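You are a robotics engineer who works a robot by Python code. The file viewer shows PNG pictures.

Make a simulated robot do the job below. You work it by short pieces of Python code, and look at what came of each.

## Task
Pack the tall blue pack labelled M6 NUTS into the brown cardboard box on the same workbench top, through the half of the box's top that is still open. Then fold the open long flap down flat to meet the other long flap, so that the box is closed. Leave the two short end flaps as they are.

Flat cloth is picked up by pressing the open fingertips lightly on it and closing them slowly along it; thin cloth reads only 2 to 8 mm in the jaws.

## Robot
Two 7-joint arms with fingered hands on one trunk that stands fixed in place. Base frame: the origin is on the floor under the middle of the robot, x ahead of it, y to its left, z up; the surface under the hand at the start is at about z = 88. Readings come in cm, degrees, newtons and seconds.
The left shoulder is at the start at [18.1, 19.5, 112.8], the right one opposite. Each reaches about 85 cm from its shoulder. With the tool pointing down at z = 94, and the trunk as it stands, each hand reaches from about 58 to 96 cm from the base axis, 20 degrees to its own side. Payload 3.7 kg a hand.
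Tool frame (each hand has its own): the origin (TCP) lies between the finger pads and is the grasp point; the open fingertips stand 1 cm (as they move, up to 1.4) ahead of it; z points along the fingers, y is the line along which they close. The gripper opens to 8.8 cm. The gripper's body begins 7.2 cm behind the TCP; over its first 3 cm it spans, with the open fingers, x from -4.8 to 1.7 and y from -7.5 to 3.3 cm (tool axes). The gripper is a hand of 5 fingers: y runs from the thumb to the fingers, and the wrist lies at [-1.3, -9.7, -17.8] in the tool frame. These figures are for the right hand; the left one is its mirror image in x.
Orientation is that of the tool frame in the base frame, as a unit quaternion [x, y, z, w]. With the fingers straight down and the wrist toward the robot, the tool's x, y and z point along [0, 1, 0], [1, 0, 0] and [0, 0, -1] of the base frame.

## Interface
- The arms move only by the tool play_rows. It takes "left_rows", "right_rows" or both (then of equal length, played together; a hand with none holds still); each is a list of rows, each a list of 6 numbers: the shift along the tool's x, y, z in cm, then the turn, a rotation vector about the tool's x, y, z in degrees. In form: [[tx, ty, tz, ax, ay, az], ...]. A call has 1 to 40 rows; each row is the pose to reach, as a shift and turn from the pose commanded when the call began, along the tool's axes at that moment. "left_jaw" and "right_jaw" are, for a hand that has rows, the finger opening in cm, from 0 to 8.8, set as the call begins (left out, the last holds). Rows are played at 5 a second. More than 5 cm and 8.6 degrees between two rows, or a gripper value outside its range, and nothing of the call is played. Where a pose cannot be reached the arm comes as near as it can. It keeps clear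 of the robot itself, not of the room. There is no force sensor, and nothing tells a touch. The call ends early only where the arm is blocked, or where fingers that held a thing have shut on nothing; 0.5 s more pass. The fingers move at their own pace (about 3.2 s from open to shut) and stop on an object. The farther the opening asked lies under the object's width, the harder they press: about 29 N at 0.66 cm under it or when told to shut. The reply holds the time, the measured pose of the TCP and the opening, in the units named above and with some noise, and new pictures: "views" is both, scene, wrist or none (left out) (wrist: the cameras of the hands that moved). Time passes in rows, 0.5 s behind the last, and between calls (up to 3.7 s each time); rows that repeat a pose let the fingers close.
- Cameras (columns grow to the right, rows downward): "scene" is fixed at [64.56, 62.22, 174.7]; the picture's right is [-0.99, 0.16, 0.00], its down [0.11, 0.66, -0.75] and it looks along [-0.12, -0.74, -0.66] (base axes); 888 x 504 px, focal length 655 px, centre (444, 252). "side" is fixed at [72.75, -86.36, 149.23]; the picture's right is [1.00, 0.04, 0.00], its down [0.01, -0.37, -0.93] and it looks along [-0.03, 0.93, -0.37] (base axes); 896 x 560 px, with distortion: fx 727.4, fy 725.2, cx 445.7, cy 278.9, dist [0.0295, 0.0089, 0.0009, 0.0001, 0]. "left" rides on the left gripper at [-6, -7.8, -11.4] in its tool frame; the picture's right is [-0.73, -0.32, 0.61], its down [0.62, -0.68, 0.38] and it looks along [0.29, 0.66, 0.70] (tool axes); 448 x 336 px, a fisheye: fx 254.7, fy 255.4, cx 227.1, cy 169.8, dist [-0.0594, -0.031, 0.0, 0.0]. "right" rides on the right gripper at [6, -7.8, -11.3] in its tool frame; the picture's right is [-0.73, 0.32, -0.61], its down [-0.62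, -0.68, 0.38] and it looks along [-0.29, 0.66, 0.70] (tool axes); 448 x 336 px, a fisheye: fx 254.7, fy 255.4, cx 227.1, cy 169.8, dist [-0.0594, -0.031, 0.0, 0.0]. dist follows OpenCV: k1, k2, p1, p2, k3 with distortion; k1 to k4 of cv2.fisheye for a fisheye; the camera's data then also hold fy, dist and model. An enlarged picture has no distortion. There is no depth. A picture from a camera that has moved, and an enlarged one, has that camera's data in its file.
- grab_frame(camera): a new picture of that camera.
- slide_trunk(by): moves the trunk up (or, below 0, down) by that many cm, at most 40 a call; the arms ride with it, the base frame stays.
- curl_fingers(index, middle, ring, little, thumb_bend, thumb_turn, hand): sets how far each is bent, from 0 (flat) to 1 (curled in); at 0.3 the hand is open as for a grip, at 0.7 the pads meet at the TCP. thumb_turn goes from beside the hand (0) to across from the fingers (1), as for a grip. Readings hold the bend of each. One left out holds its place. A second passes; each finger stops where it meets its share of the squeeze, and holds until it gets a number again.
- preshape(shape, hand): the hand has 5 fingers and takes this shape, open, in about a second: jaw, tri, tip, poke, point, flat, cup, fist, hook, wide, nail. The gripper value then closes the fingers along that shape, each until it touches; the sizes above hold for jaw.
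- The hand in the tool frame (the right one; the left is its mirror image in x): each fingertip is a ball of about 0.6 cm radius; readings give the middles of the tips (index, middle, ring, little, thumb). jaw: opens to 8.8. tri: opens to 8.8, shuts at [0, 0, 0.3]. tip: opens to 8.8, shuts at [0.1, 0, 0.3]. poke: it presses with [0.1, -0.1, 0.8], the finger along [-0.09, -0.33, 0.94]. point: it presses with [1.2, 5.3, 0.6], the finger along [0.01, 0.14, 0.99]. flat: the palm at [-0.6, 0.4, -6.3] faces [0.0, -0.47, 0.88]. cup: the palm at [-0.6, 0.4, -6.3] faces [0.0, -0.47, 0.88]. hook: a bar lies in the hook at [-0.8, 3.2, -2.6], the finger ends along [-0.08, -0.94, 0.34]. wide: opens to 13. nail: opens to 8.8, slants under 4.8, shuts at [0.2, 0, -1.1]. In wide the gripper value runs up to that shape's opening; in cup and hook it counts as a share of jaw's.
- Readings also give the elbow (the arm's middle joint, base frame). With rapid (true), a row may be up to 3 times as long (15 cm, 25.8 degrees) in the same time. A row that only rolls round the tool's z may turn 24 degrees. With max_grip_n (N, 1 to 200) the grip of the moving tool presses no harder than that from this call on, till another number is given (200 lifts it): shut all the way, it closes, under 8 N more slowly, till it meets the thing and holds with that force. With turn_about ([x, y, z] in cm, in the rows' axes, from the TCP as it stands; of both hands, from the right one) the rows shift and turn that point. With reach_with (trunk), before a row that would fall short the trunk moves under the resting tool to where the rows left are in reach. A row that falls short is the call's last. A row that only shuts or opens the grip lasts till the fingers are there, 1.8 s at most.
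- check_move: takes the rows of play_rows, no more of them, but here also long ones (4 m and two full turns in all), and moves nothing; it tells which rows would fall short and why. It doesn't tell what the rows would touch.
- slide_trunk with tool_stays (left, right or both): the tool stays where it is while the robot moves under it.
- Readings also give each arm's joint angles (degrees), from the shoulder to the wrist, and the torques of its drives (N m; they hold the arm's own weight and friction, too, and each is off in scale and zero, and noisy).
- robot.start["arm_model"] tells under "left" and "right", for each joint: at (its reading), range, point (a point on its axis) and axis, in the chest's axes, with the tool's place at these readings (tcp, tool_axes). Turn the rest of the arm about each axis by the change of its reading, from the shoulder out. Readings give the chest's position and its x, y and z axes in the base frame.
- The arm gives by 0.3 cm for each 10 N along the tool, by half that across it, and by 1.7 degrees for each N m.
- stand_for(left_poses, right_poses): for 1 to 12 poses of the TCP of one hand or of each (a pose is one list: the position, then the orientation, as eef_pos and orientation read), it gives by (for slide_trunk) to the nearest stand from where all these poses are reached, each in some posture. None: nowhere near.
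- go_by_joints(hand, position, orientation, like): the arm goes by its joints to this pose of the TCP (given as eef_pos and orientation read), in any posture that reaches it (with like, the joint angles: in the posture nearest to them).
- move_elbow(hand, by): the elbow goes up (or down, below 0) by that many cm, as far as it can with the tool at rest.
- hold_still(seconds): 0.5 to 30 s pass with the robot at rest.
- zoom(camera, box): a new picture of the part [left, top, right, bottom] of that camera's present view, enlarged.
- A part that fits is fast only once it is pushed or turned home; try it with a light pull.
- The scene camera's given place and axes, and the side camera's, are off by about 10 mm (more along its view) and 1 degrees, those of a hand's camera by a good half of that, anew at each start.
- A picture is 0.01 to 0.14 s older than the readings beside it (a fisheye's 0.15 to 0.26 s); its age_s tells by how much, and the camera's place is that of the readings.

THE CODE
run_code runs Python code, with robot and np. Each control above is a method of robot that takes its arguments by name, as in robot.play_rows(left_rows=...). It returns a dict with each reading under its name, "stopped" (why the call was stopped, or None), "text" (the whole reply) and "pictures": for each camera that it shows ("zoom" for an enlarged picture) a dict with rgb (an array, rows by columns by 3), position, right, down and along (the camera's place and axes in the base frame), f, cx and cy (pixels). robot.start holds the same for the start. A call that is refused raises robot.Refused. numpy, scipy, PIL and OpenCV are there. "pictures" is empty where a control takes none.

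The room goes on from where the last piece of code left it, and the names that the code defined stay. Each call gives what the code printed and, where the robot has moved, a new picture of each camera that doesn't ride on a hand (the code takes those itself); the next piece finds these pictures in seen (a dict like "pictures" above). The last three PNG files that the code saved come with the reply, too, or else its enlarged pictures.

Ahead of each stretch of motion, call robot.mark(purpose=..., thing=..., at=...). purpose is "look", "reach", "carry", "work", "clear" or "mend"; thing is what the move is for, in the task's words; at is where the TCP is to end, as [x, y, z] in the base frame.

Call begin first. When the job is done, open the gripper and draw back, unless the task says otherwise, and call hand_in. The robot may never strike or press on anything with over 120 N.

Request:
begin()

```text
The code runs in /workdir/runs/start0.
time_s: 0.0
left_eef_pos: [49.64, 18.76, 138.96]
left_orientation: [0.708, 0.707, 0.001, 0.0]
left_finger_gap: 8.77
left_shape: jaw
left_bend: [0.3, 0.3, 0.3, 0.3, 0.3, 0.97]
left_fingertips: [[-0.54, 4.9, 0.26], [0.95, 4.97, 0.33], [2.37, 5.02, -0.04], [3.62, 4.8, -1.53], [-0.02, -4.96, 0.1]]
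left_joint angles: [169.6, 43.1, -75.2, 91.2, -76.4, 115.2, -127.2]
left_joint torques: [9.34, -4.93, 4.11, -4.06, -0.34, -0.28, 0.12]
left_elbow: [33.1, 40.03, 134.63]
right_eef_pos: [49.26, -28.31, 131.7]
right_orientation: [0.707, 0.707, 0.0, 0.0]
right_finger_gap: 8.74
right_shape: jaw
right_bend: [0.3, 0.3, 0.3, 0.3, 0.3, 0.97]
right_fingertips: [[0.49, 4.86, 0.21], [-0.86, 5.02, 0.33], [-2.32, 4.97, 0.02], [-3.64, 4.78, -1.55], [-0.03, -5.0, 0.08]]
right_joint angles: [158.4, 61.8, -67.6, 105.3, -79.8, 115.2, -133.7]
right_joint torques: [6.45, -6.33, 3.39, -2.15, -0.38, -0.34, 0.09]
right_elbow: [30.83, -47.59, 125.49]
trunk travel left (down, up): [-15.2, 26.3]
chest position: [16.18, 0.04, 113.75]
chest axes: [[0.8965, -0.0002, -0.443], [0.0002, 1.0, 0.0], [0.443, -0.0001, 0.8965]]
at 0 s; pictures: scene, side
```

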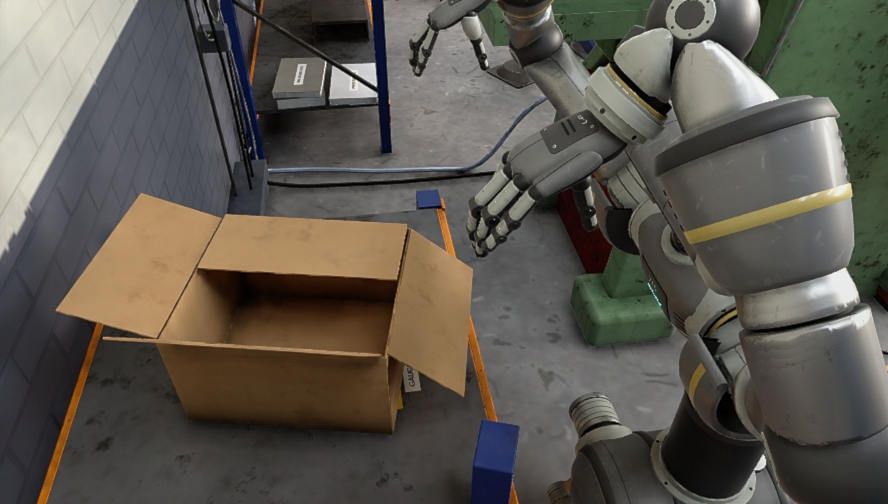

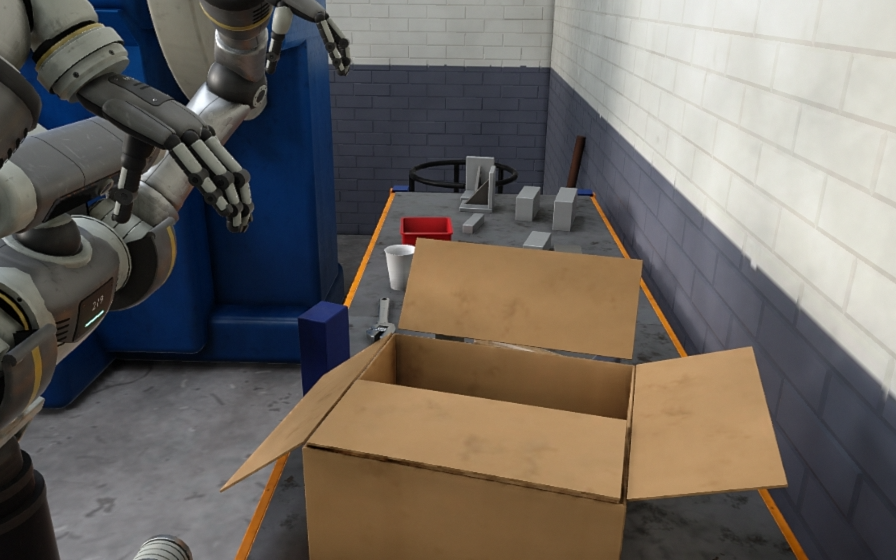

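```python
import numpy as np, cv2
from PIL import Image
print(robot.start.keys())
print(robot.start["arm_model"])
for k,v in robot.start["pictures"].items():
    print(k,{a:b for a,b in v.items() if a!='rgb'})
z=robot.zoom(camera="scene",box=[400,360,580,504])
Image.fromarray(z["pictures"]["zoom"]["rgb"]).save("a.png")
print({a:b for a,b in z["pictures"]["zoom"].items() if a!='rgb'})
z=robot.zoom(camera="side",box=[220,270,440,490])
Image.fromarray(z["pictures"]["zoom"]["rgb"]).save("b.png")
l=robot.grab_frame(camera="left"); r=robot.grab_frame(camera="right")
print({a:b for a,b in l["pictures"]["left"].items() if a!='rgb'})
Image.fromarray(np.hstack([l["pictures"]["left"]["rgb"],r["pictures"]["right"]["rgb"]])).resize((1792,672),Image.LANCZOS).save("c.png")
```

```text
dict_keys(['stopped', 'text', 'time_s', 'left_eef_pos', 'left_orientation', 'left_finger_gap', 'left_shape', 'left_bend', 'left_fingertips', 'left_joint angles', 'left_joint torques', 'left_elbow', 'right_eef_pos', 'right_orientation', 'right_finger_gap', 'right_shape', 'right_bend', 'right_fingertips', 'right_joint angles', 'right_joint torques', 'right_elbow', 'trunk travel left (down, up)', 'chest position', 'chest axes', 'pictures', 'arm_model'])
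{'left': {'at': [169.6, 43.05, -75.15, 91.2, -76.36, 115.16, -127.2], 'range': [[-66.0, 170.0], [-23.0, 147.0], [-147.0, 147.0], [2.0, 144.0], [-164.0, 164.0], [-115.0, 115.0], [-172.0, 172.0]], 'point': [[2.0, 12.5, 0.0], [2.0, 19.5, 0.0], [3.32, 26.32, 7.18], [5.99, 40.1, 26.0], [5.05, 35.02, 34.89], [2.21, 19.97, 49.1], [7.13, 19.97, 46.63]], 'axis': [[0.0, -1.0, 0.0], [-0.9836, 0.0, 0.1806], [-0.132, -0.6827, -0.7187], [0.9823, -0.1872, -0.0025], [0.1356, 0.7205, -0.6801], [0.3571, 0.6047, 0.7118], [-0.8941, 0.0009, 0.4478]], 'slides': [False, False, False, False, False, False, False], 'tcp': [18.8, 18.69, 37.48], 'tool_axes': [[0.0007, 1.0, -0.0005], [0.8958, -0.0004, 0.4446], [0.4446, -0.0008, -0.8958]]}, 'right': {'at': [158.35, 61.78, -67.57, 105.31, -79.82, 115.16, -133.71], 'range': [[-66.0, 170.0], [-23.0, 147.0], [-147.0, 147.0], [2.0, 144.0], [-164.0, 164.0], [-115.0, 115.0], [-172.0, 172.0]], 'point': [[2.0, -12.5, 0.0], [2.0, -19.5, 0.0], [3.74, -28.3, 4.39], [7.64, -47.51, 17.32], [7.14, -43.28, 26.68], [5.08, -29.62, 42.34], [10.0, -29.62, 39.86]], 'axis': [[0.0, -1.0, 0.0], [0.9295, 0.0, -0.3689], [0.1745, -0.8811, 0.4396], [-0.9832, -0.1805, 0.0285], [-0.0983, 0.6543, 0.7498], [-0.3252, 0.691, -0.6456], [0.8931, 0.0, -0.4499]], 'slides': [False, False, False, False, False, False, False], 'tcp': [21.64, -28.36, 30.68], 'tool_axes': [[0.0, 1.0, 0.0], [0.8968, 0.0, 0.4425], [0.4425, 0.0, -0.8968]]}}
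scene {'position': array([ 64.56,  62.22, 174.7 ]), 'right': array([-0.9864,  0.1643,  0.    ]), 'down': array([ 0.1092,  0.6555, -0.7473]), 'along': array([-0.1228, -0.7371, -0.6645]), 'f': 655.1, 'cx': 444.0, 'cy': 252.0, 'age_s': 0.031}
right {'position': array([ 41.62, -22.2 , 142.98]), 'right': array([ 0.3229, -0.7268,  0.6062]), 'down': array([-0.6817, -0.6229, -0.3837]), 'along': array([ 0.6565, -0.2893, -0.6966]), 'f': 254.7, 'cx': 227.1, 'cy': 169.8, 'fy': 255.4, 'dist': array([-0.0594, -0.031 ,  0.    ,  0.    ]), 'model': 'fisheye', 'age_s': 0.245}
left {'position': array([ 41.88,  12.75, 150.43]), 'right': array([-0.3207, -0.727 , -0.6072]), 'down': array([-0.6806,  0.6226, -0.386 ]), 'along': array([ 0.6588,  0.2895, -0.6944]), 'f': 254.7, 'cx': 227.1, 'cy': 169.8, 'fy': 255.4, 'dist': array([-0.0594, -0.031 ,  0.    ,  0.    ]), 'model': 'fisheye', 'age_s': 0.201}
side {'position': array([ 72.75, -86.36, 149.23]), 'right': array([0.9993, 0.0365, 0.    ]), 'down': array([ 0.0134, -0.3664, -0.9303]), 'along': array([-0.0339,  0.9297, -0.3667]), 'f': 727.4, 'cx': 445.7, 'cy': 278.9, 'fy': 725.2, 'dist': array([0.0295, 0.0089, 0.0009, 0.0001, 0.    ]), 'model': 'radial', 'age_s': 0.074}
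{'position': array([ 64.56,  62.22, 174.7 ]), 'right': array([-0.9864,  0.1643,  0.    ]), 'down': array([ 0.1092,  0.6555, -0.7473]), 'along': array([-0.1228, -0.7371, -0.6645]), 'f': 2292.8, 'cx': 283.0, 'cy': -378.0, 'age_s': 0.031}
{'position': array([ 41.88,  12.75, 150.43]), 'right': array([-0.3207, -0.727 , -0.6072]), 'down': array([-0.6806,  0.6226, -0.386 ]), 'along': array([ 0.6588,  0.2895, -0.6944]), 'f': 254.7, 'cx': 227.1, 'cy': 169.8, 'fy': 255.4, 'dist': array([-0.0594, -0.031 ,  0.    ,  0.    ]), 'model': 'fisheye', 'age_s': 0.201}
at 0 s; pictures: a.png, b.png, c.png
```

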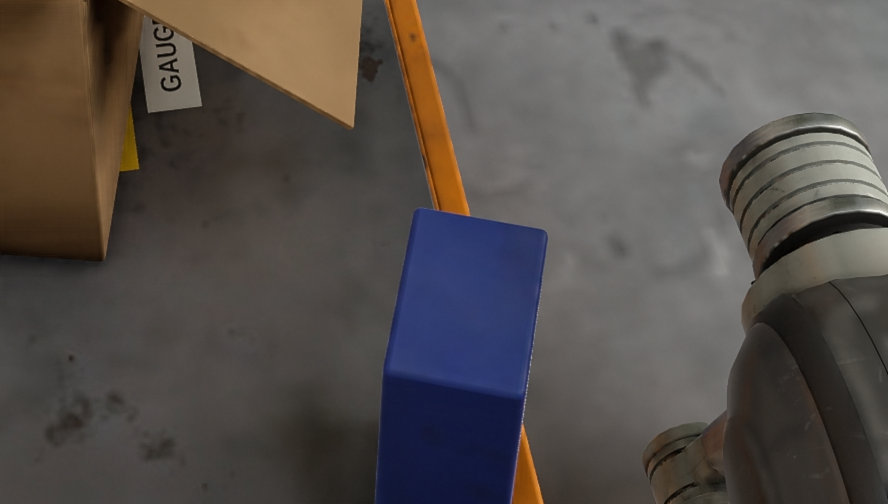

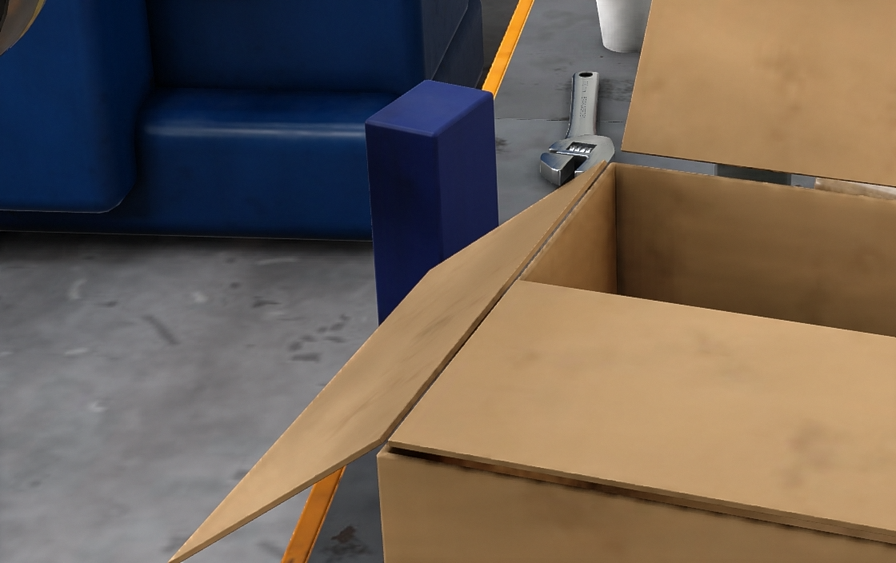

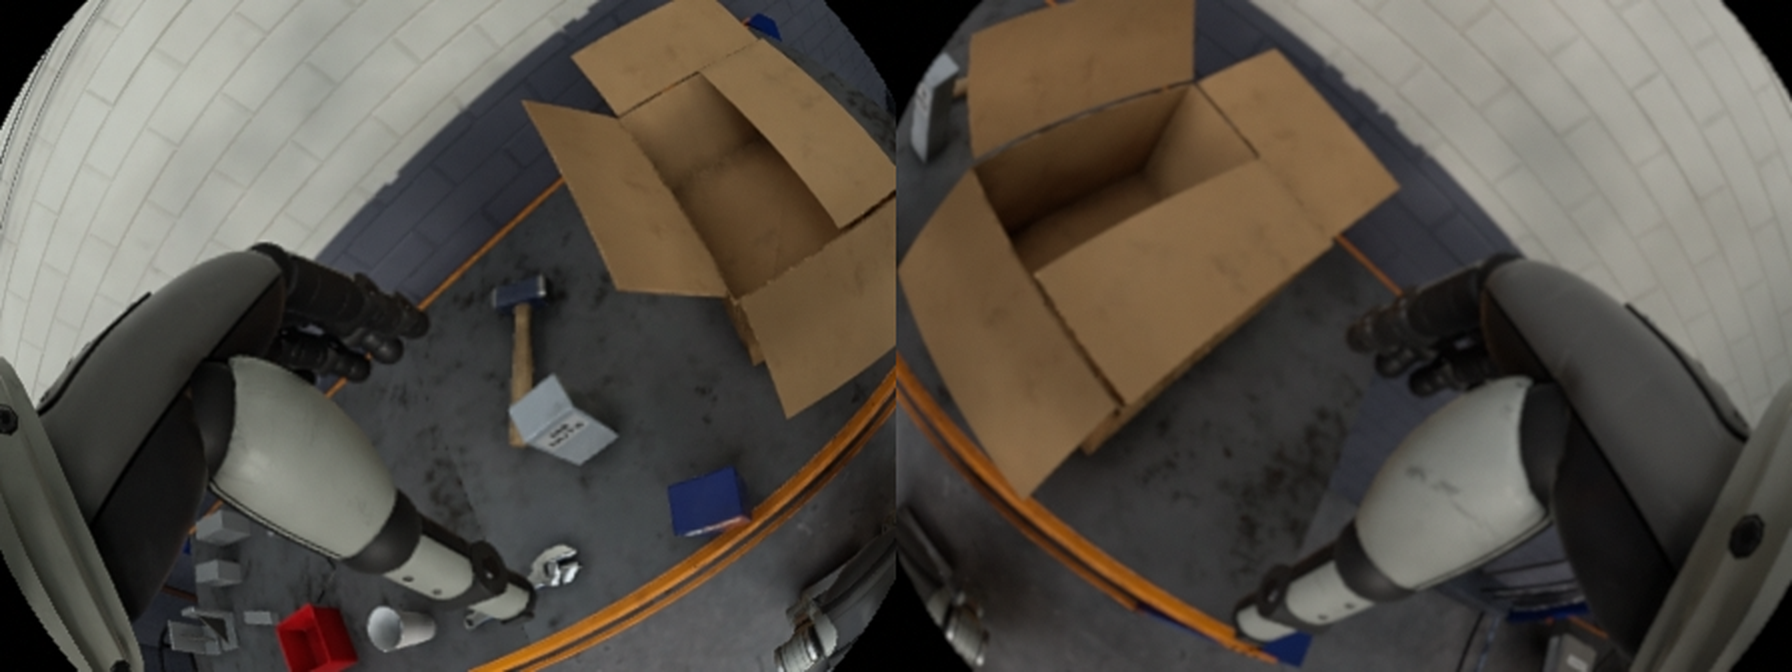

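```python
def Z(cam,box,fn=None):
    z=robot.zoom(camera=cam,box=box)["pictures"]["zoom"]
    if fn: Image.fromarray(z["rgb"]).save(fn)
    return z
zl1=Z("left",[245,175,325,245],"a.png")
zl2=Z("left",[315,215,395,285],"b.png")
zr1=Z("right",[0,15,70,95],"c.png")
print({a:b for a,b in zl1.items() if a!='rgb'}, zl1['rgb'].shape)
```

```text
{'position': array([ 41.88,  12.75, 150.43]), 'right': array([-0.3207, -0.727 , -0.6072]), 'down': array([-0.6806,  0.6226, -0.386 ]), 'along': array([ 0.6588,  0.2895, -0.6944]), 'f': 1260.6, 'cx': -88.7, 'cy': 5.4, 'age_s': 0.201} (448, 448, 3)
at 0 s; pictures: a.png, b.png, c.png
```

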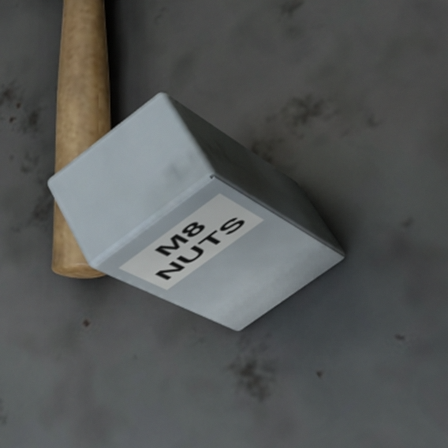

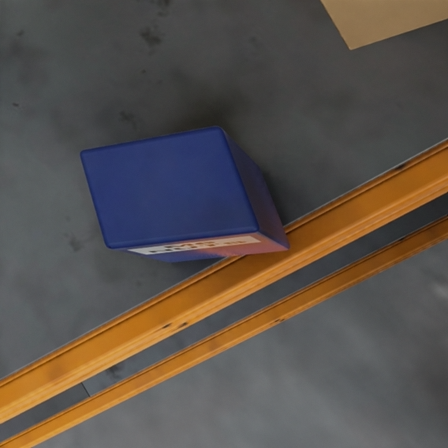

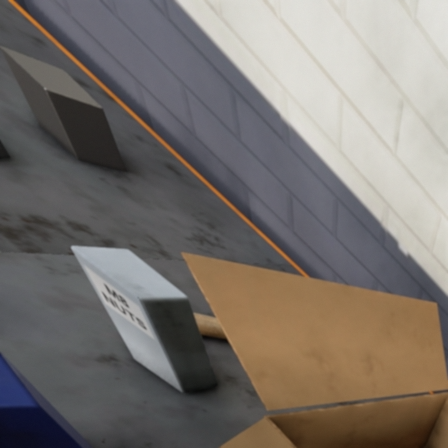

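```python
zr2=Z("right",[0,70,50,140],"a.png")
zl3=Z("left",[335,245,380,280],"b.png")
zs=Z("scene",[40,170,490,450],"c.png")
print({a:b for a,b in zs.items() if a!='rgb'}, zs['rgb'].shape)
```

```text
{'position': array([ 64.56,  62.22, 174.7 ]), 'right': array([-0.9864,  0.1643,  0.    ]), 'down': array([ 0.1092,  0.6555, -0.7473]), 'along': array([-0.1228, -0.7371, -0.6645]), 'f': 1179.1, 'cx': 766.2, 'cy': 147.6, 'age_s': 0.031} (504, 888, 3)
at 0 s; pictures: a.png, b.png, c.png
```

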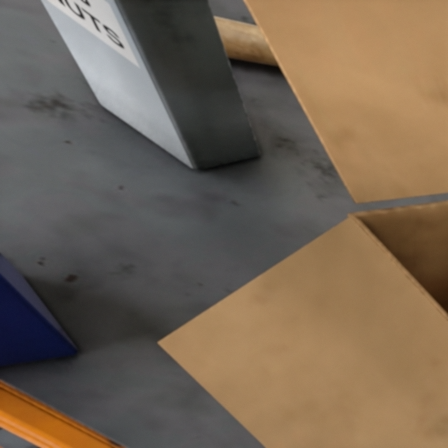

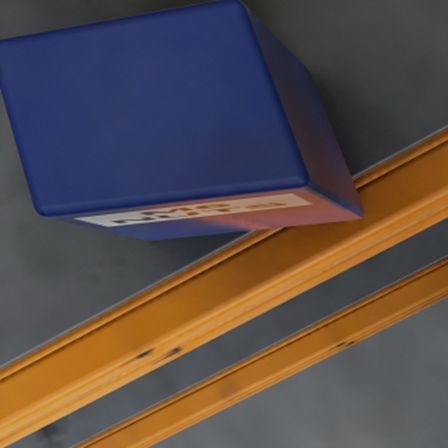

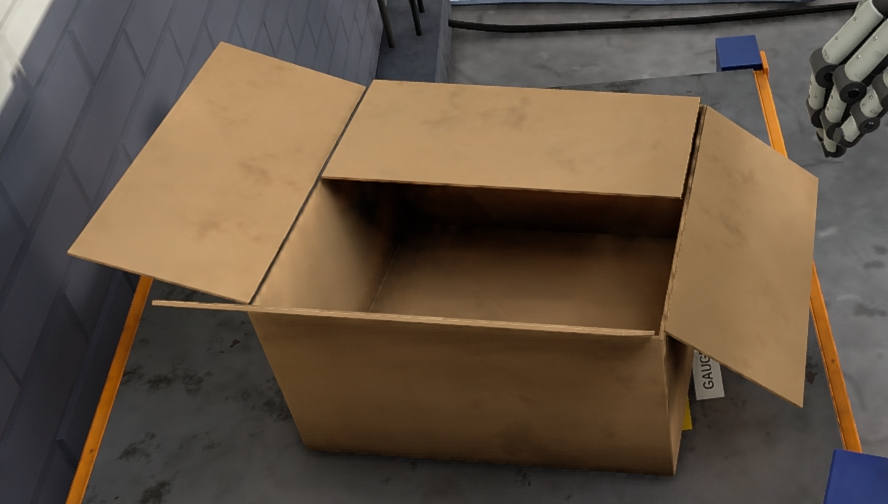

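```python
from scipy.spatial.transform import Rotation as Rot
P0=dict(robot.start["pictures"])
def ray(c,u,v):
    fx=c['f']; fy=c.get('fy',fx)
    K=np.array([[fx,0,c['cx']],[0,fy,c['cy']],[0,0,1.]])
    p=np.array([[[u,v]]],float)
    if c.get('model')=='fisheye':
        xd=np.array([(u-c['cx'])/fx,(v-c['cy'])/fy]); td=np.linalg.norm(xd); k=c['dist']; t=td
        for _ in range(30):
            f=t*(1+k[0]*t**2+k[1]*t**4)-td; t-=f/(1+3*k[0]*t**2+5*k[1]*t**4)
        d=np.array([*(xd/max(td,1e-9)*np.sin(t)),np.cos(t)])
    else:
        if 'dist' in c: x=cv2.undistortPoints(p,K,np.array(c['dist']))[0,0]
        else: x=np.array([(u-c['cx'])/fx,(v-c['cy'])/fy])
        d=np.array([x[0],x[1],1.])
    D=d[0]*np.array(c['right'])+d[1]*np.array(c['down'])+d[2]*np.array(c['along'])
    return np.array(c['position'],float),D/np.linalg.norm(D)
def proj(c,X):
    X=np.atleast_2d(np.array(X,float))-np.array(c['position'])
    q=X@np.array([c['right'],c['down'],c['along']]).T
    fx=c['f']; fy=c.get('fy',fx)
    if c.get('model')=='fisheye':
        r=np.hypot(q[:,0],q[:,1]); t=np.arctan2(r,q[:,2]); k=c['dist']
        td=t*(1+k[0]*t**2+k[1]*t**4); x=q[:,0]/r*td; y=q[:,1]/r*td
    else:
        x=q[:,0]/q[:,2]; y=q[:,1]/q[:,2]
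        if 'dist' in c:
            k1,k2,p1,p2,k3=c['dist']; r2=x*x+y*y; s=1+k1*r2+k2*r2**2+k3*r2**3
            x,y=x*s+2*p1*x*y+p2*(r2+2*x*x), y*s+p1*(r2+2*y*y)+2*p2*x*y
    return np.stack([fx*x+c['cx'],fy*y+c['cy']],1)
def tri(obs):
    A=np.zeros((3,3));b=np.zeros(3);rs=[ray(*o) for o in obs]
    for o,d in rs:
        M=np.eye(3)-np.outer(d,d);A+=M;b+=M@o
    X=np.linalg.solve(A,b)
    return X,[round(float(np.linalg.norm(np.cross(X-o,d))),2) for o,d in rs]
def onz(c,u,v,z):
    o,d=ray(c,u,v); return o+d*(z-o[2])/d[2]
np.set_printoptions(precision=2,suppress=True)
S,D_,L,R=P0['scene'],P0['side'],P0['left'],P0['right']
pts={
'A':[(S,387,355),(D_,394,335),(L,735/2,299/2),(R,(975-896)/2,167/2)],
'B':[(S,157,339),(D_,635,365),(L,620/2,118/2),(R,(1195-896)/2,82/2)],
'C':[(S,224,215),(D_,622,502),(L,760/2,40/2),(R,(1333-896)/2,240/2)],
'D':[(S,408,226),(D_,306,446),(R,(1120-896)/2,406/2)],
'Fn':[(S,380,355),(D_,417,239),(L,617/2,290/2),(R,(973-896)/2,35/2)],
'Ff':[(S,104,339),(D_,642,260),(L,523/2,101/2)],
'Mn':[(S,398,280),(D_,358,379),(L,841/2,227/2),(R,(1037-896)/2,275/2)],
'Mf':[(S,198,268),(D_,627,419),(L,700/2,72/2),(R,(1258-896)/2,158/2)],
'Sn1':[(S,464,396),(D_,337,377),(L,788/2,417/2),(R,(899-896)/2,270/2)],
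'Sn2':[(S,473,268),(D_,220,490),(R,(1027-896)/2,498/2)],
'Sf1':[(S,56,311),(D_,752,347),(L,572/2,57/2),(R,(1276-896)/2,48/2)],
'Sf2':[(S,141,194),(D_,787,485),(R,(1399-896)/2,187/2)],
'p1':[(S,481,420),(D_,299,318),(L,742/2,513/2)],
'p2':[(S,519,426),(D_,299,318),(L,742/2,513/2)],
}
for k,o in pts.items(): print(k,*tri(o),tri(o[:2])[0])
zd1=Z("side",[340,220,680,430],"a.png")
zd2=Z("side",[200,330,540,560],"b.png")
zl4=Z("left",[250,0,448,220],"c.png")
```

```text
A [ 62.97   3.6  105.31] [0.86, 0.61, 1.3, 0.23] [ 62.53   4.35 104.95]
B [ 93.94  -3.88 105.62] [0.59, 0.4, 1.38, 0.63] [ 93.89  -3.46 105.16]
C [ 87.34 -30.66 105.93] [0.77, 0.64, 1.69, 0.47] [ 87.1  -30.42 105.17]
D [ 56.14 -22.72 105.01] [0.42, 0.31, 0.17] [ 56.21 -22.62 105.06]
Fn [ 64.99  12.57 116.34] [1.42, 0.04, 1.34, 0.26] [ 64.41  13.5  116.03]
Ff [ 95.73   5.21 116.54] [0.74, 0.47, 1.09] [ 95.55   5.73 116.01]
Mn [ 59.81 -10.5  106.09] [1.21, 0.34, 1.5, 0.45] [ 59.52  -9.31 105.62]
Mf [ 90.   -17.55 106.1 ] [0.74, 0.12, 1.61, 0.85] [ 89.98 -17.02 105.62]
Sn1 [52.76  6.01 96.84] [0.88, 0.88, 1.25, 0.86] [52.92  7.03 96.75]
Sn2 [ 45.55 -19.92  96.81] [0.54, 0.62, 0.47] [ 45.38 -19.48  96.78]
Sf1 [106.52  -7.02 110.17] [0.61, 0.45, 1.45, 0.51] [106.47  -6.74 109.61]
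Sf2 [100.07 -33.05 109.42] [0.18, 0.15, 0.06] [100.07 -32.98 109.4 ]
p1 [ 48.64  14.3  102.12] [3.11, 2.12, 1.08] [ 49.23  14.13 102.33]
p2 [ 46.98  15.22 101.87] [0.91, 0.77, 1.01] [ 46.61  16.11 101.8 ]
at 0 s; pictures: a.png, b.png, c.png
```

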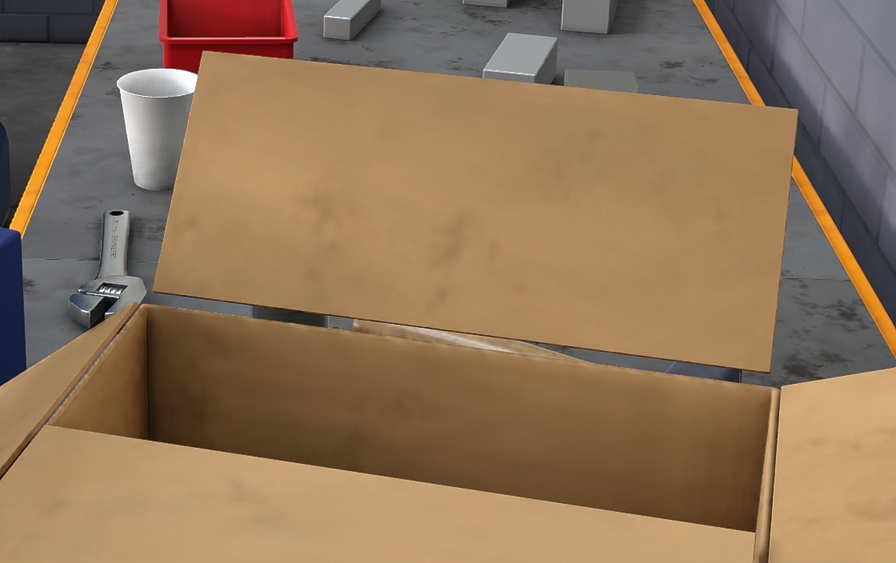

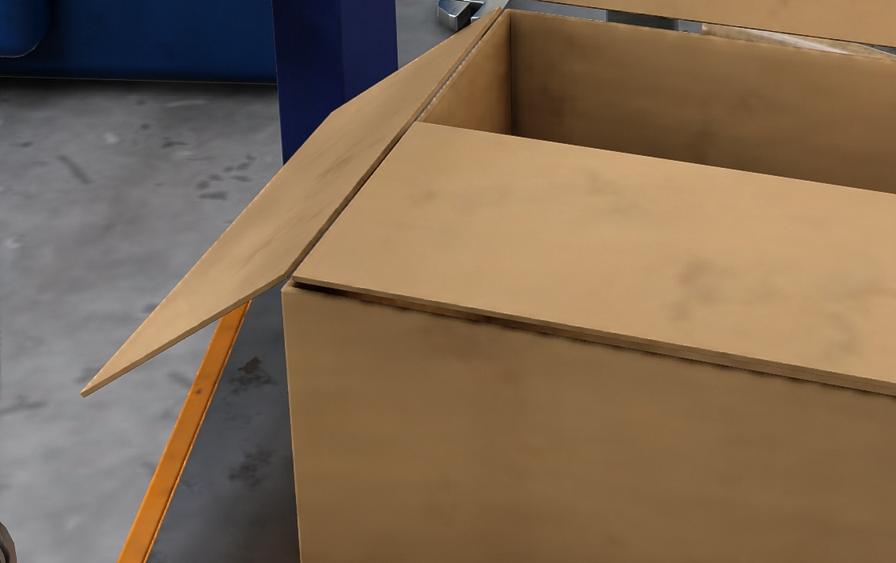

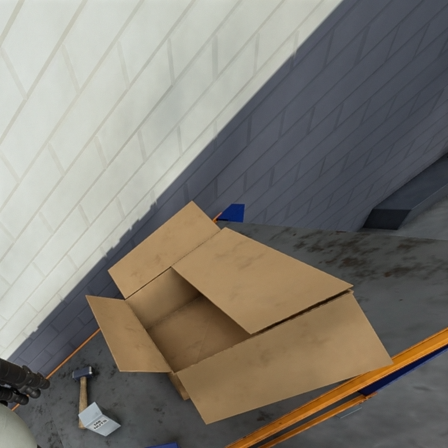

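```python
from PIL import ImageDraw
def toolR(q): return Rot.from_quat(q).as_matrix()
st=robot.start
def tips(st,h):
    return np.array(st[h+'_eef_pos'])+np.array(st[h+'_fingertips'])@toolR(st[h+'_orientation']).T
W={'scene':(888,504),'side':(896,560),'left':(448,336),'right':(448,336)}
def zoomat(cam,c,u,v,half=None):
    w,h=W[cam]
    hw=w/12 if half is None else half; hh=hw*h/w if cam in('scene','side') else hw
    u0=min(max(u-hw,0),w-2*hw); v0=min(max(v-hh,0),h-2*hh)
    return Z(cam,[int(u0),int(v0),int(u0+2*hw),int(v0+2*hh)])
def mosaic(cam,c,items,fn,sz=110,sc=2,ncol=5):
    out={};n=len(items);nr=(n+ncol-1)//ncol
    M=Image.new('RGB',(ncol*sz*sc,nr*sz*sc))
    for i,(k,(u,v)) in enumerate(items.items()):
        z=zoomat(cam,c,u,v)
        o,d=ray(c,u,v); p=proj(z,np.array(z['position'])+d*50)[0]
        x0=int(round(p[0]-sz/2));y0=int(round(p[1]-sz/2))
        im=Image.fromarray(z['rgb']).crop((x0,y0,x0+sz,y0+sz)).resize((sz*sc,sz*sc),Image.BICUBIC)
        im=im.point(lambda x:255*(x/255)**0.7)
        dr=ImageDraw.Draw(im);dr.text((3,3),k,fill=(0,255,0));dr.rectangle((0,0,sz*sc-1,sz*sc-1),outline=(255,255,255))
        m=sz*sc//2; dr.ellipse((m-1,m-1,m+1,m+1),fill=(255,0,0))
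        X,Y=(i%ncol)*sz*sc,(i//ncol)*sz*sc
        M.paste(im,(X,Y)); out[k]=(z,x0,y0,X,Y,sc)
    M.save(fn); return out
itS={k:o[0][1:] for k,o in pts.items() if k[0]!='p'}
itS.update({'p1':(481,420),'p2':(519,426),'p3':(512,473),'p4':(473,466),'Ab':(393,434),'Bb':(188,419)})
for h in('left','right'):
    for i in (0,1,4):
        itS[h[0]+str(i)]=tuple(proj(S,tips(st,h)[i])[0])
mS=mosaic('scene',S,itS,'a.png',ncol=6)
itD={k:o[1][1:] for k,o in pts.items() if k[0]!='p'}
itD.update({'p1':(326,322),'p2':(298,318),'p3':(322,301),'p4':(348,306)})
for h in('left','right'):
    for i in (0,1,4):
        itD[h[0]+str(i)]=tuple(proj(D_,tips(st,h)[i])[0])
mD=mosaic('side',D_,itD,'b.png',ncol=6)
```

```text
at 0 s; pictures: a.png, b.png
```

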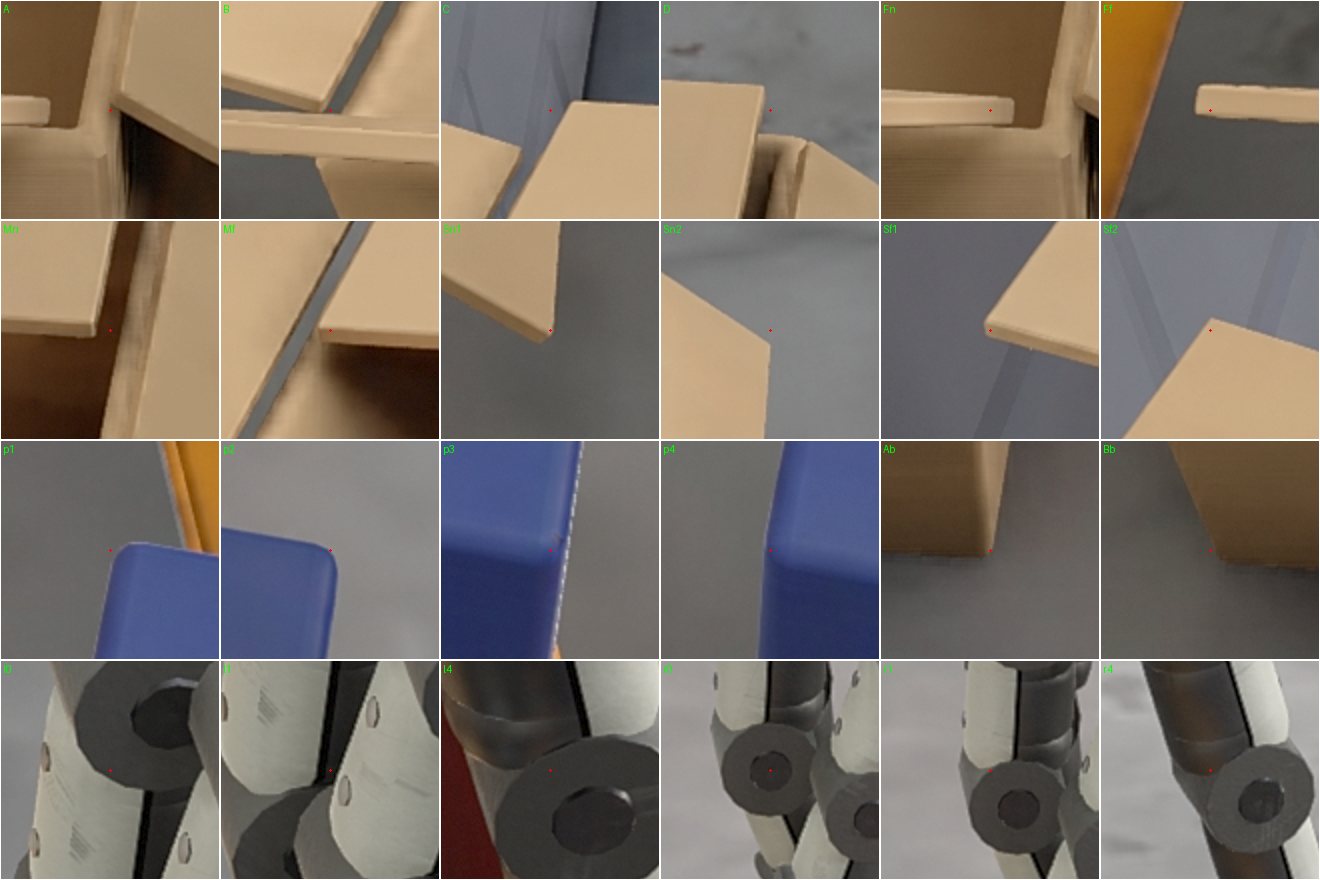

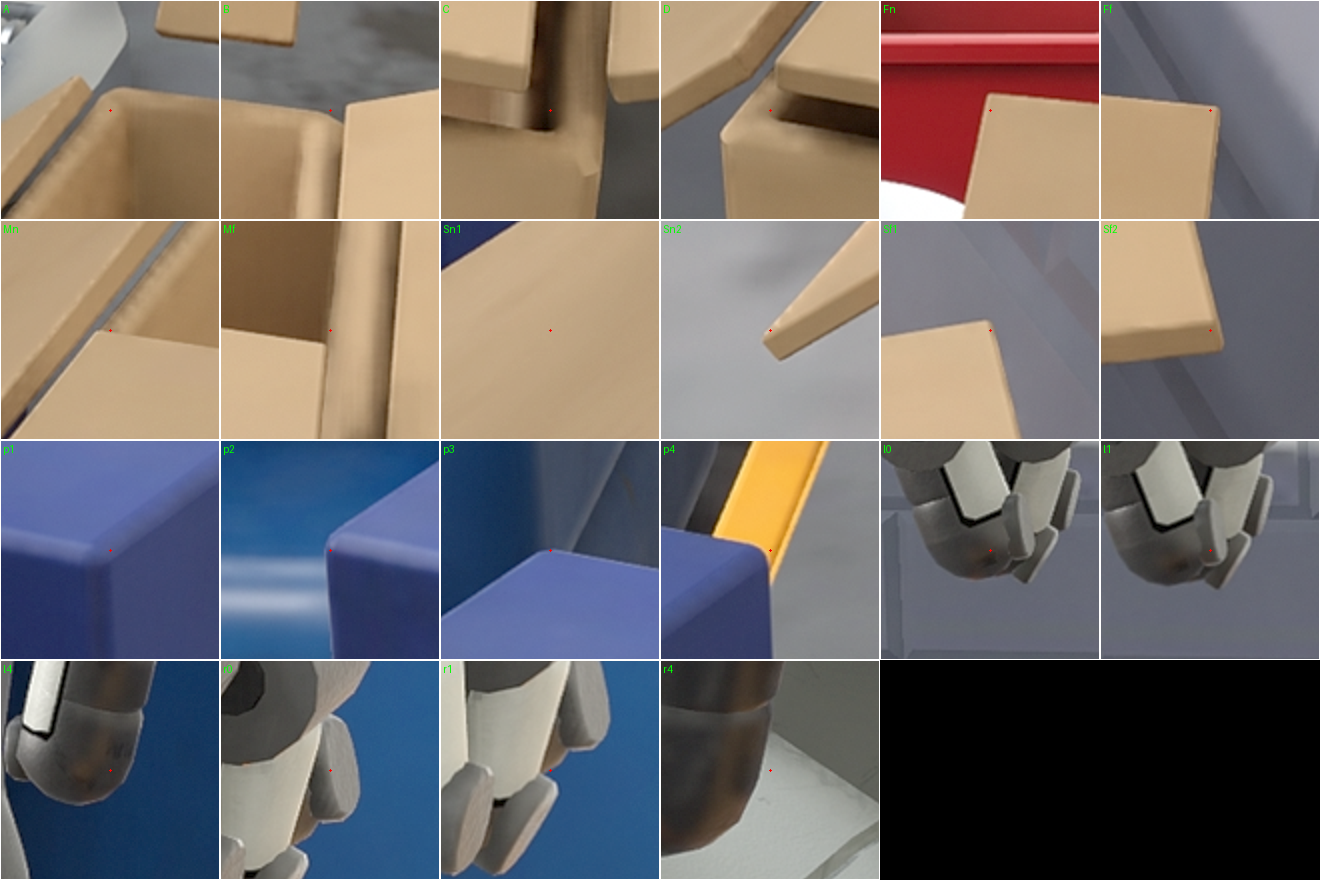

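```python
itL={'A':(735/2,299/2),'B':(310,59),'Fn':(617/2,145),'Ff':(523/2,101/2),'Mn':(841/2,227/2),'Mf':(350,36),'Sn1':(394,417/2),'Sf1':(286,57/2),
 'p1':(733/2,468/2),'p2':(743/2,513/2),'p3':(675/2,533/2),'p4':(668/2,488/2),'Ab':(753/2,365/2)}
def zoomat(cam,c,u,v,half=None):
    w,h=W[cam]
    hw=(w/12 if cam in('scene','side') else 28) if half is None else half; hh=hw*h/w if cam in('scene','side') else hw
    u0=min(max(u-hw,0),w-2*hw); v0=min(max(v-hh,0),h-2*hh)
    return Z(cam,[int(u0),int(v0),int(u0+2*hw),int(v0+2*hh)])
mL=mosaic('left',L,itL,'a.png',ncol=6)
itR={k:o[-1][1:] for k,o in pts.items() if o[-1][0] is R}
mR=mosaic('right',R,itR,'b.png',ncol=6)
it2={}
for h in('left','right'):
    for i in (1,4):
        it2[h[0]+str(i)]=tuple(proj(S,tips(st,h)[i])[0])
mS2=mosaic('scene',S,it2,'c1.png',sz=330,sc=1,ncol=4)
it2={}
for h in('left','right'):
    for i in (1,4):
        it2[h[0]+str(i)]=tuple(proj(D_,tips(st,h)[i])[0])
mD2=mosaic('side',D_,it2,'c2.png',sz=330,sc=1,ncol=4)
Image.fromarray(np.vstack([np.array(Image.open('c1.png')),np.array(Image.open('c2.png'))])).save('c.png')
import os; os.remove('c1.png'); os.remove('c2.png')
```

```text
at 0 s; pictures: a.png, b.png, c.png
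```

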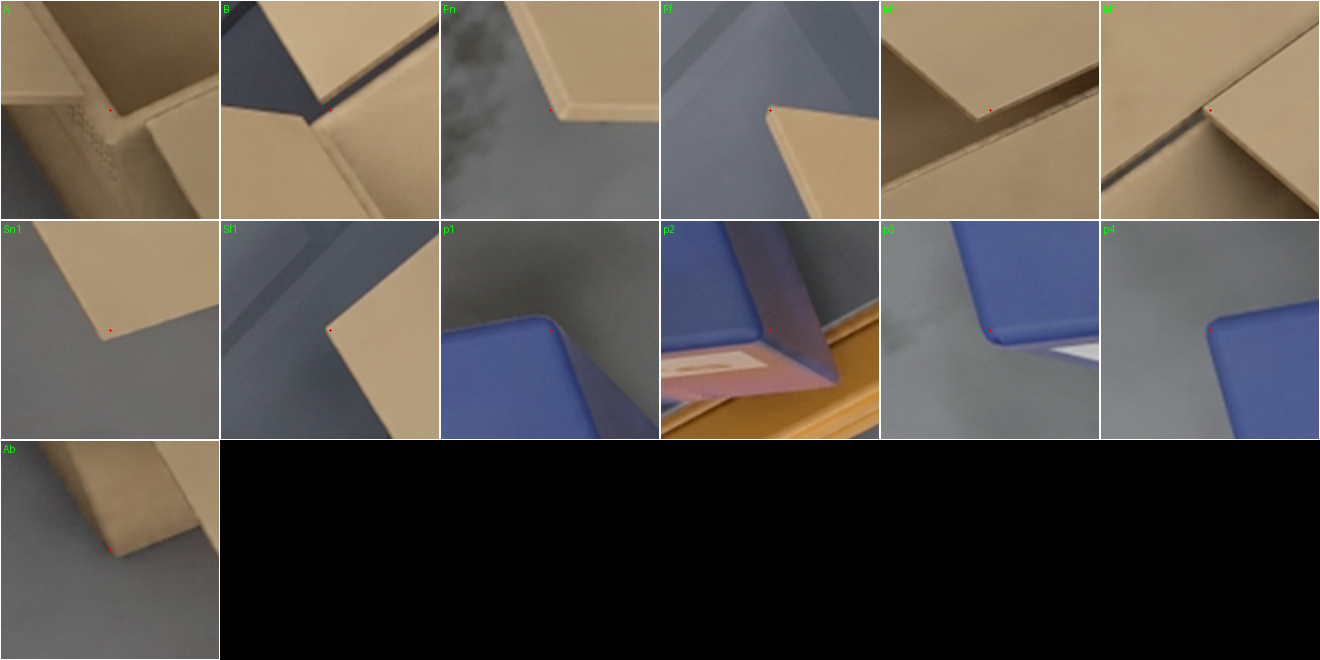

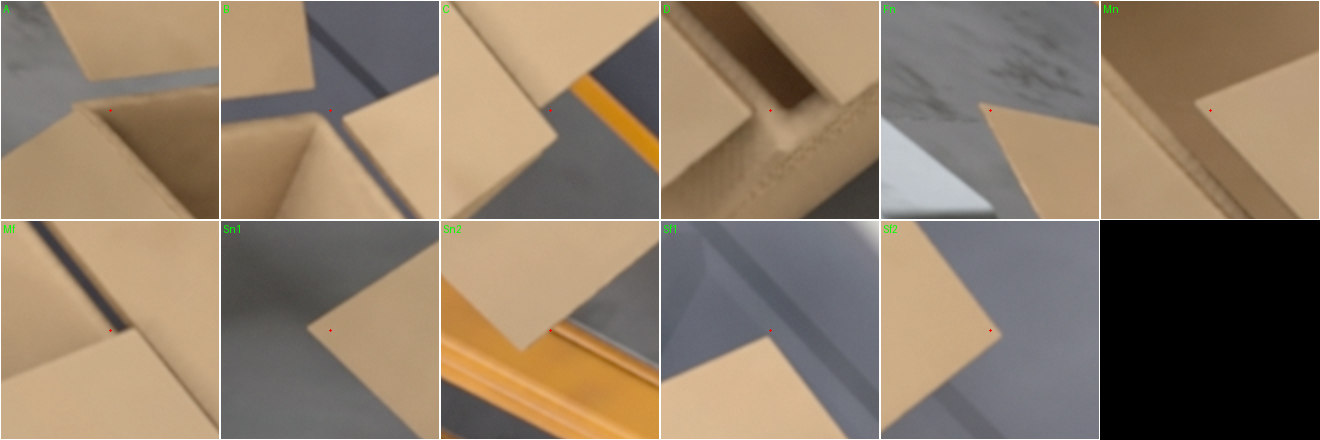

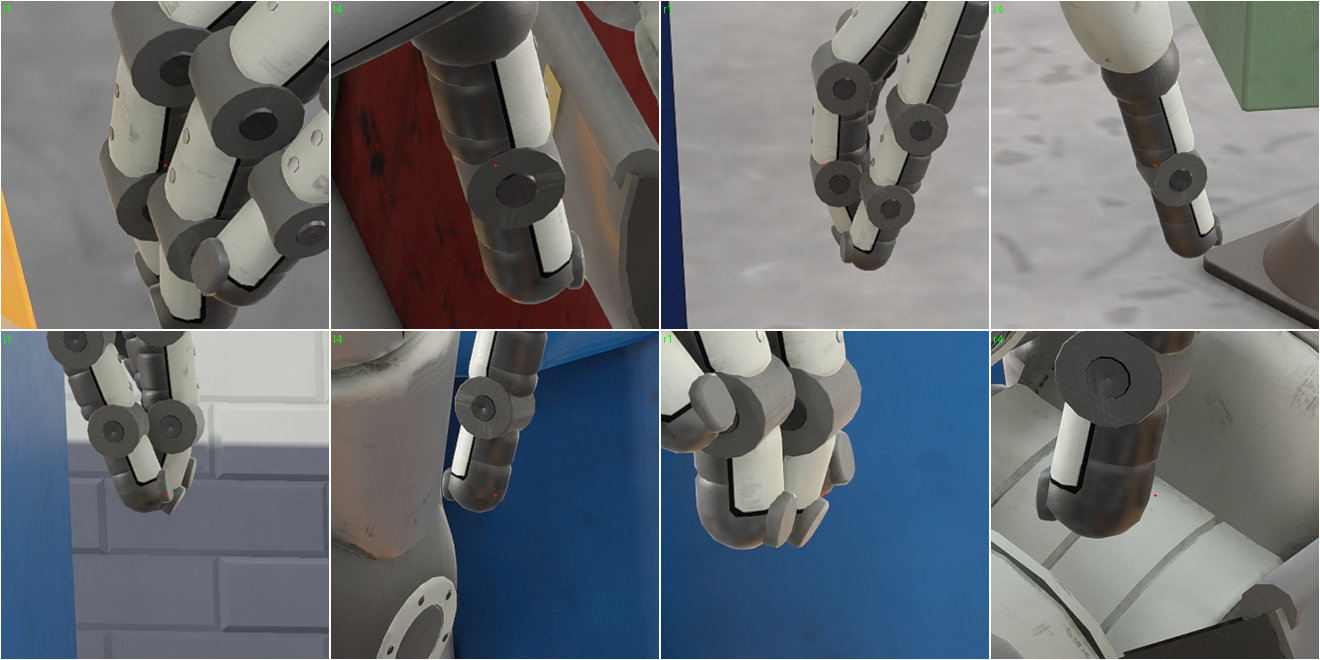

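```python
from scipy.optimize import least_squares
def pick(m,k,u,v):
    z,x0,y0,X,Y,sc=m[k]
    return ray(z,x0+(u-X+0.5)/sc-0.5,y0+(v-Y+0.5)/sc-0.5)
OBS=[]  # (cam, name, origin, dir, Rmount, sigma_cm)
def add(cam,m,d,Rm=np.eye(3),s=0.12):
    for k,(u,v) in d.items():
        kk=k.split('@'); o,dd=pick(m,kk[-1],u,v); OBS.append((cam,kk[0],o,dd,Rm,s))
add('scene',mS,{'A':(105,150),'Fn':(1013,110),'Ff':(1197,99),'Mn':(96,322),'Mf':(321,326),'Sn1':(552,331),'Sn2':(770,345),'Sf1':(986,321),'Sf2':(1211,318),'p1':(117,542),'p2':(338,548),'p3':(560,553),'p4':(768,548),'Ab':(992,557),'Bb':(1224,562),'D':(805,138)})
add('side',mD,{'A':(112,87),'B':(340,116),'C':(599,168),'D':(721,133),'Fn':(987,93),'Ff':(1219,107),'Mn':(100,331),'Mf':(325,343),'Sn2':(764,340),'Sf1':(990,320),'Sf2':(1216,323),'p1':(97,553),'p2':(327,541),'p3':(545,548),'p4':(768,546)})
RL0=toolR(st['left_orientation']);RR0=toolR(st['right_orientation'])
add('left',mL,{'A':(110,146),'B':(310,124),'Fn':(563,112),'Ff':(768,110),'Mn':(977,118),'Mf':(1203,109),'Sn1':(104,340),'Sf1':(325,328),'p1':(552,313),'p2':(763,340),'p3':(988,345),'p4':(1205,320),'Ab':(117,557),'p2b@p2':(838,383)},RL0)
add('right',mR,{'A':(73,104),'B':(320,113),'D':(783,151),'Fn':(979,103),'Mn':(1195,102),'Mf':(133,328),'Sn1':(307,327),'Sn2':(522,350),'Sf1':(769,336),'Sf2':(1002,336)},RR0)
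add('scene',mS2,{'l4':(523,263),'r4':(1188,235)})
add('side',mD2,{'l4':(479,487),'r4':(1097,492)})
KNOWN={'l4':tips(st,'left')[4],'r4':tips(st,'right')[4]}
cams=['scene','side','left','right']
def corr(cam,o,d,Rm,cp):
    return o+Rm@cp[cam][:3], Rot.from_rotvec(Rm@np.radians(cp[cam][3:])).apply(d)
def BA():
    names=sorted({o[1] for o in OBS})
    x0=[0]*24
    for n in names:
        o=[q for q in OBS if q[1]==n][0]; x0+=list(o[2]+o[3]*70)
    def un(x): return {c:x[6*i:6*i+6] for i,c in enumerate(cams)},{n:x[24+3*i:27+3*i] for i,n in enumerate(names)}
    def res(x):
        cp,X=un(x);r=[]
        for c in cams:
            s=(0.8,0.8) if c in('scene','side') else (0.45,0.45)
            r+=list(cp[c][:3]/s[0])+list(cp[c][3:]/s[1])
        for cam,n,o,d,Rm,s in OBS:
            o2,d2=corr(cam,o,d,Rm,cp); r+=list(np.cross(X[n]-o2,d2)/s)
        for n,p in KNOWN.items(): r+=list((X[n]-p)/0.15)
        for a,b in [('A','B'),('A','C'),('A','D'),('p1','p2'),('p1','p3'),('p1','p4'),('Ab','Bb'),('Ab','p2b'),('Fn','Ff'),('Mn','Mf'),('Sn1','Sn2'),('Sf1','Sf2')]: r.append((X[a][2]-X[b][2])/0.08)
        for a,b in [('A','Ab'),('B','Bb'),('p2','p2b')]: r+=list((X[a][:2]-X[b][:2])/0.1)
        r+=list((X['A']+X['C']-X['B']-X['D'])/0.1)
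        return np.array(r)
    s=least_squares(res,np.array(x0,float)); print('cost',s.cost,len(s.fun)); return un(s.x)
CP,X=BA()
for c in cams: print(c,CP[c])
for n in X: print(n,X[n],[ (q[0],round(float(np.linalg.norm(np.cross(X[n]-corr(q[0],q[2],q[3],q[4],CP)[0],corr(q[0],q[2],q[3],q[4],CP)[1]))),2)) for q in OBS if q[1]==n])
for a,b in [('A','B'),('D','C'),('D','A'),('C','B'),('Fn','Ff'),('Mn','Mf'),('p2','p1'),('p3','p4'),('p1','p4'),('p2','p3')]:
    d=X[b]-X[a];print(a,b,round(np.linalg.norm(d),2),round(np.degrees(np.arctan2(d[1],d[0])),1))
```

```text
cost 481.8380396535514 228
scene [ 0.95  0.71  1.59 -0.78  0.87  0.2 ]
side [-1.5   4.63  2.38  1.06 -0.78 -0.64]
left [ 2.68  0.3  -2.24 -0.08  1.05  0.26]
right [ 2.59  0.64 -2.89 -0.9   1.42 -0.29]
A [ 62.84   7.2  110.13] [('scene', 0.29), ('side', 0.34), ('left', 0.08), ('right', 0.22)]
Ab [62.9   7.18 92.85] [('scene', 0.11), ('left', 0.11)]
B [ 93.15  -0.28 110.19] [('side', 0.21), ('left', 0.02), ('right', 0.11)]
Bb [93.01 -0.26 92.81] [('scene', 0.22)]
C [ 86.55 -27.26 110.09] [('side', 0.17)]
D [ 56.23 -19.71 110.05] [('scene', 0.42), ('side', 0.32), ('right', 0.12)]
Ff [ 94.66   8.26 121.02] [('scene', 0.31), ('side', 0.37), ('left', 0.25)]
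Fn [ 64.81  15.32 121.09] [('scene', 0.91), ('side', 0.51), ('left', 0.18), ('right', 0.46)]
Mf [ 89.27 -13.92 110.75] [('scene', 0.09), ('side', 0.07), ('left', 0.09), ('right', 0.04)]
Mn [ 59.97  -6.9  110.78] [('scene', 0.28), ('side', 0.37), ('left', 0.25), ('right', 0.24)]
Sf1 [105.28  -3.67 114.7 ] [('scene', 0.45), ('side', 0.34), ('left', 0.12), ('right', 0.26)]
Sf2 [ 98.91 -29.33 114.54] [('scene', 0.18), ('side', 0.25), ('right', 0.15)]
Sn1 [ 52.74   9.   102.4 ] [('scene', 0.24), ('left', 0.12), ('right', 0.26)]
Sn2 [ 46.36 -16.65 102.39] [('scene', 0.3), ('side', 0.35), ('right', 0.09)]
l4 [ 44.57  18.1  137.7 ] [('scene', 1.04), ('side', 1.6)]
p1 [ 51.89  16.25 107.66] [('scene', 0.45), ('side', 0.33), ('left', 0.14)]
p2 [ 47.52  17.94 107.64] [('scene', 0.35), ('side', 0.35), ('left', 0.11)]
p2b [47.6  17.96 92.86] [('left', 0.12)]
p3 [ 49.87  24.09 107.68] [('scene', 0.39), ('side', 0.34), ('left', 0.17)]
p4 [ 54.26  22.44 107.67] [('scene', 0.39), ('side', 0.32), ('left', 0.19)]
r4 [ 44.28 -28.46 132.06] [('scene', 0.78), ('side', 0.57)]
A B 31.22 -13.9
D C 31.24 -14.0
D A 27.7 76.2
C B 27.77 76.3
Fn Ff 30.68 -13.3
Mn Mf 30.13 -13.5
p2 p1 4.68 -21.1
p3 p4 4.69 -20.7
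p1 p4 6.63 69.0
p2 p3 6.59 69.1
at 0 s; pictures: none, as the robot has not moved
```

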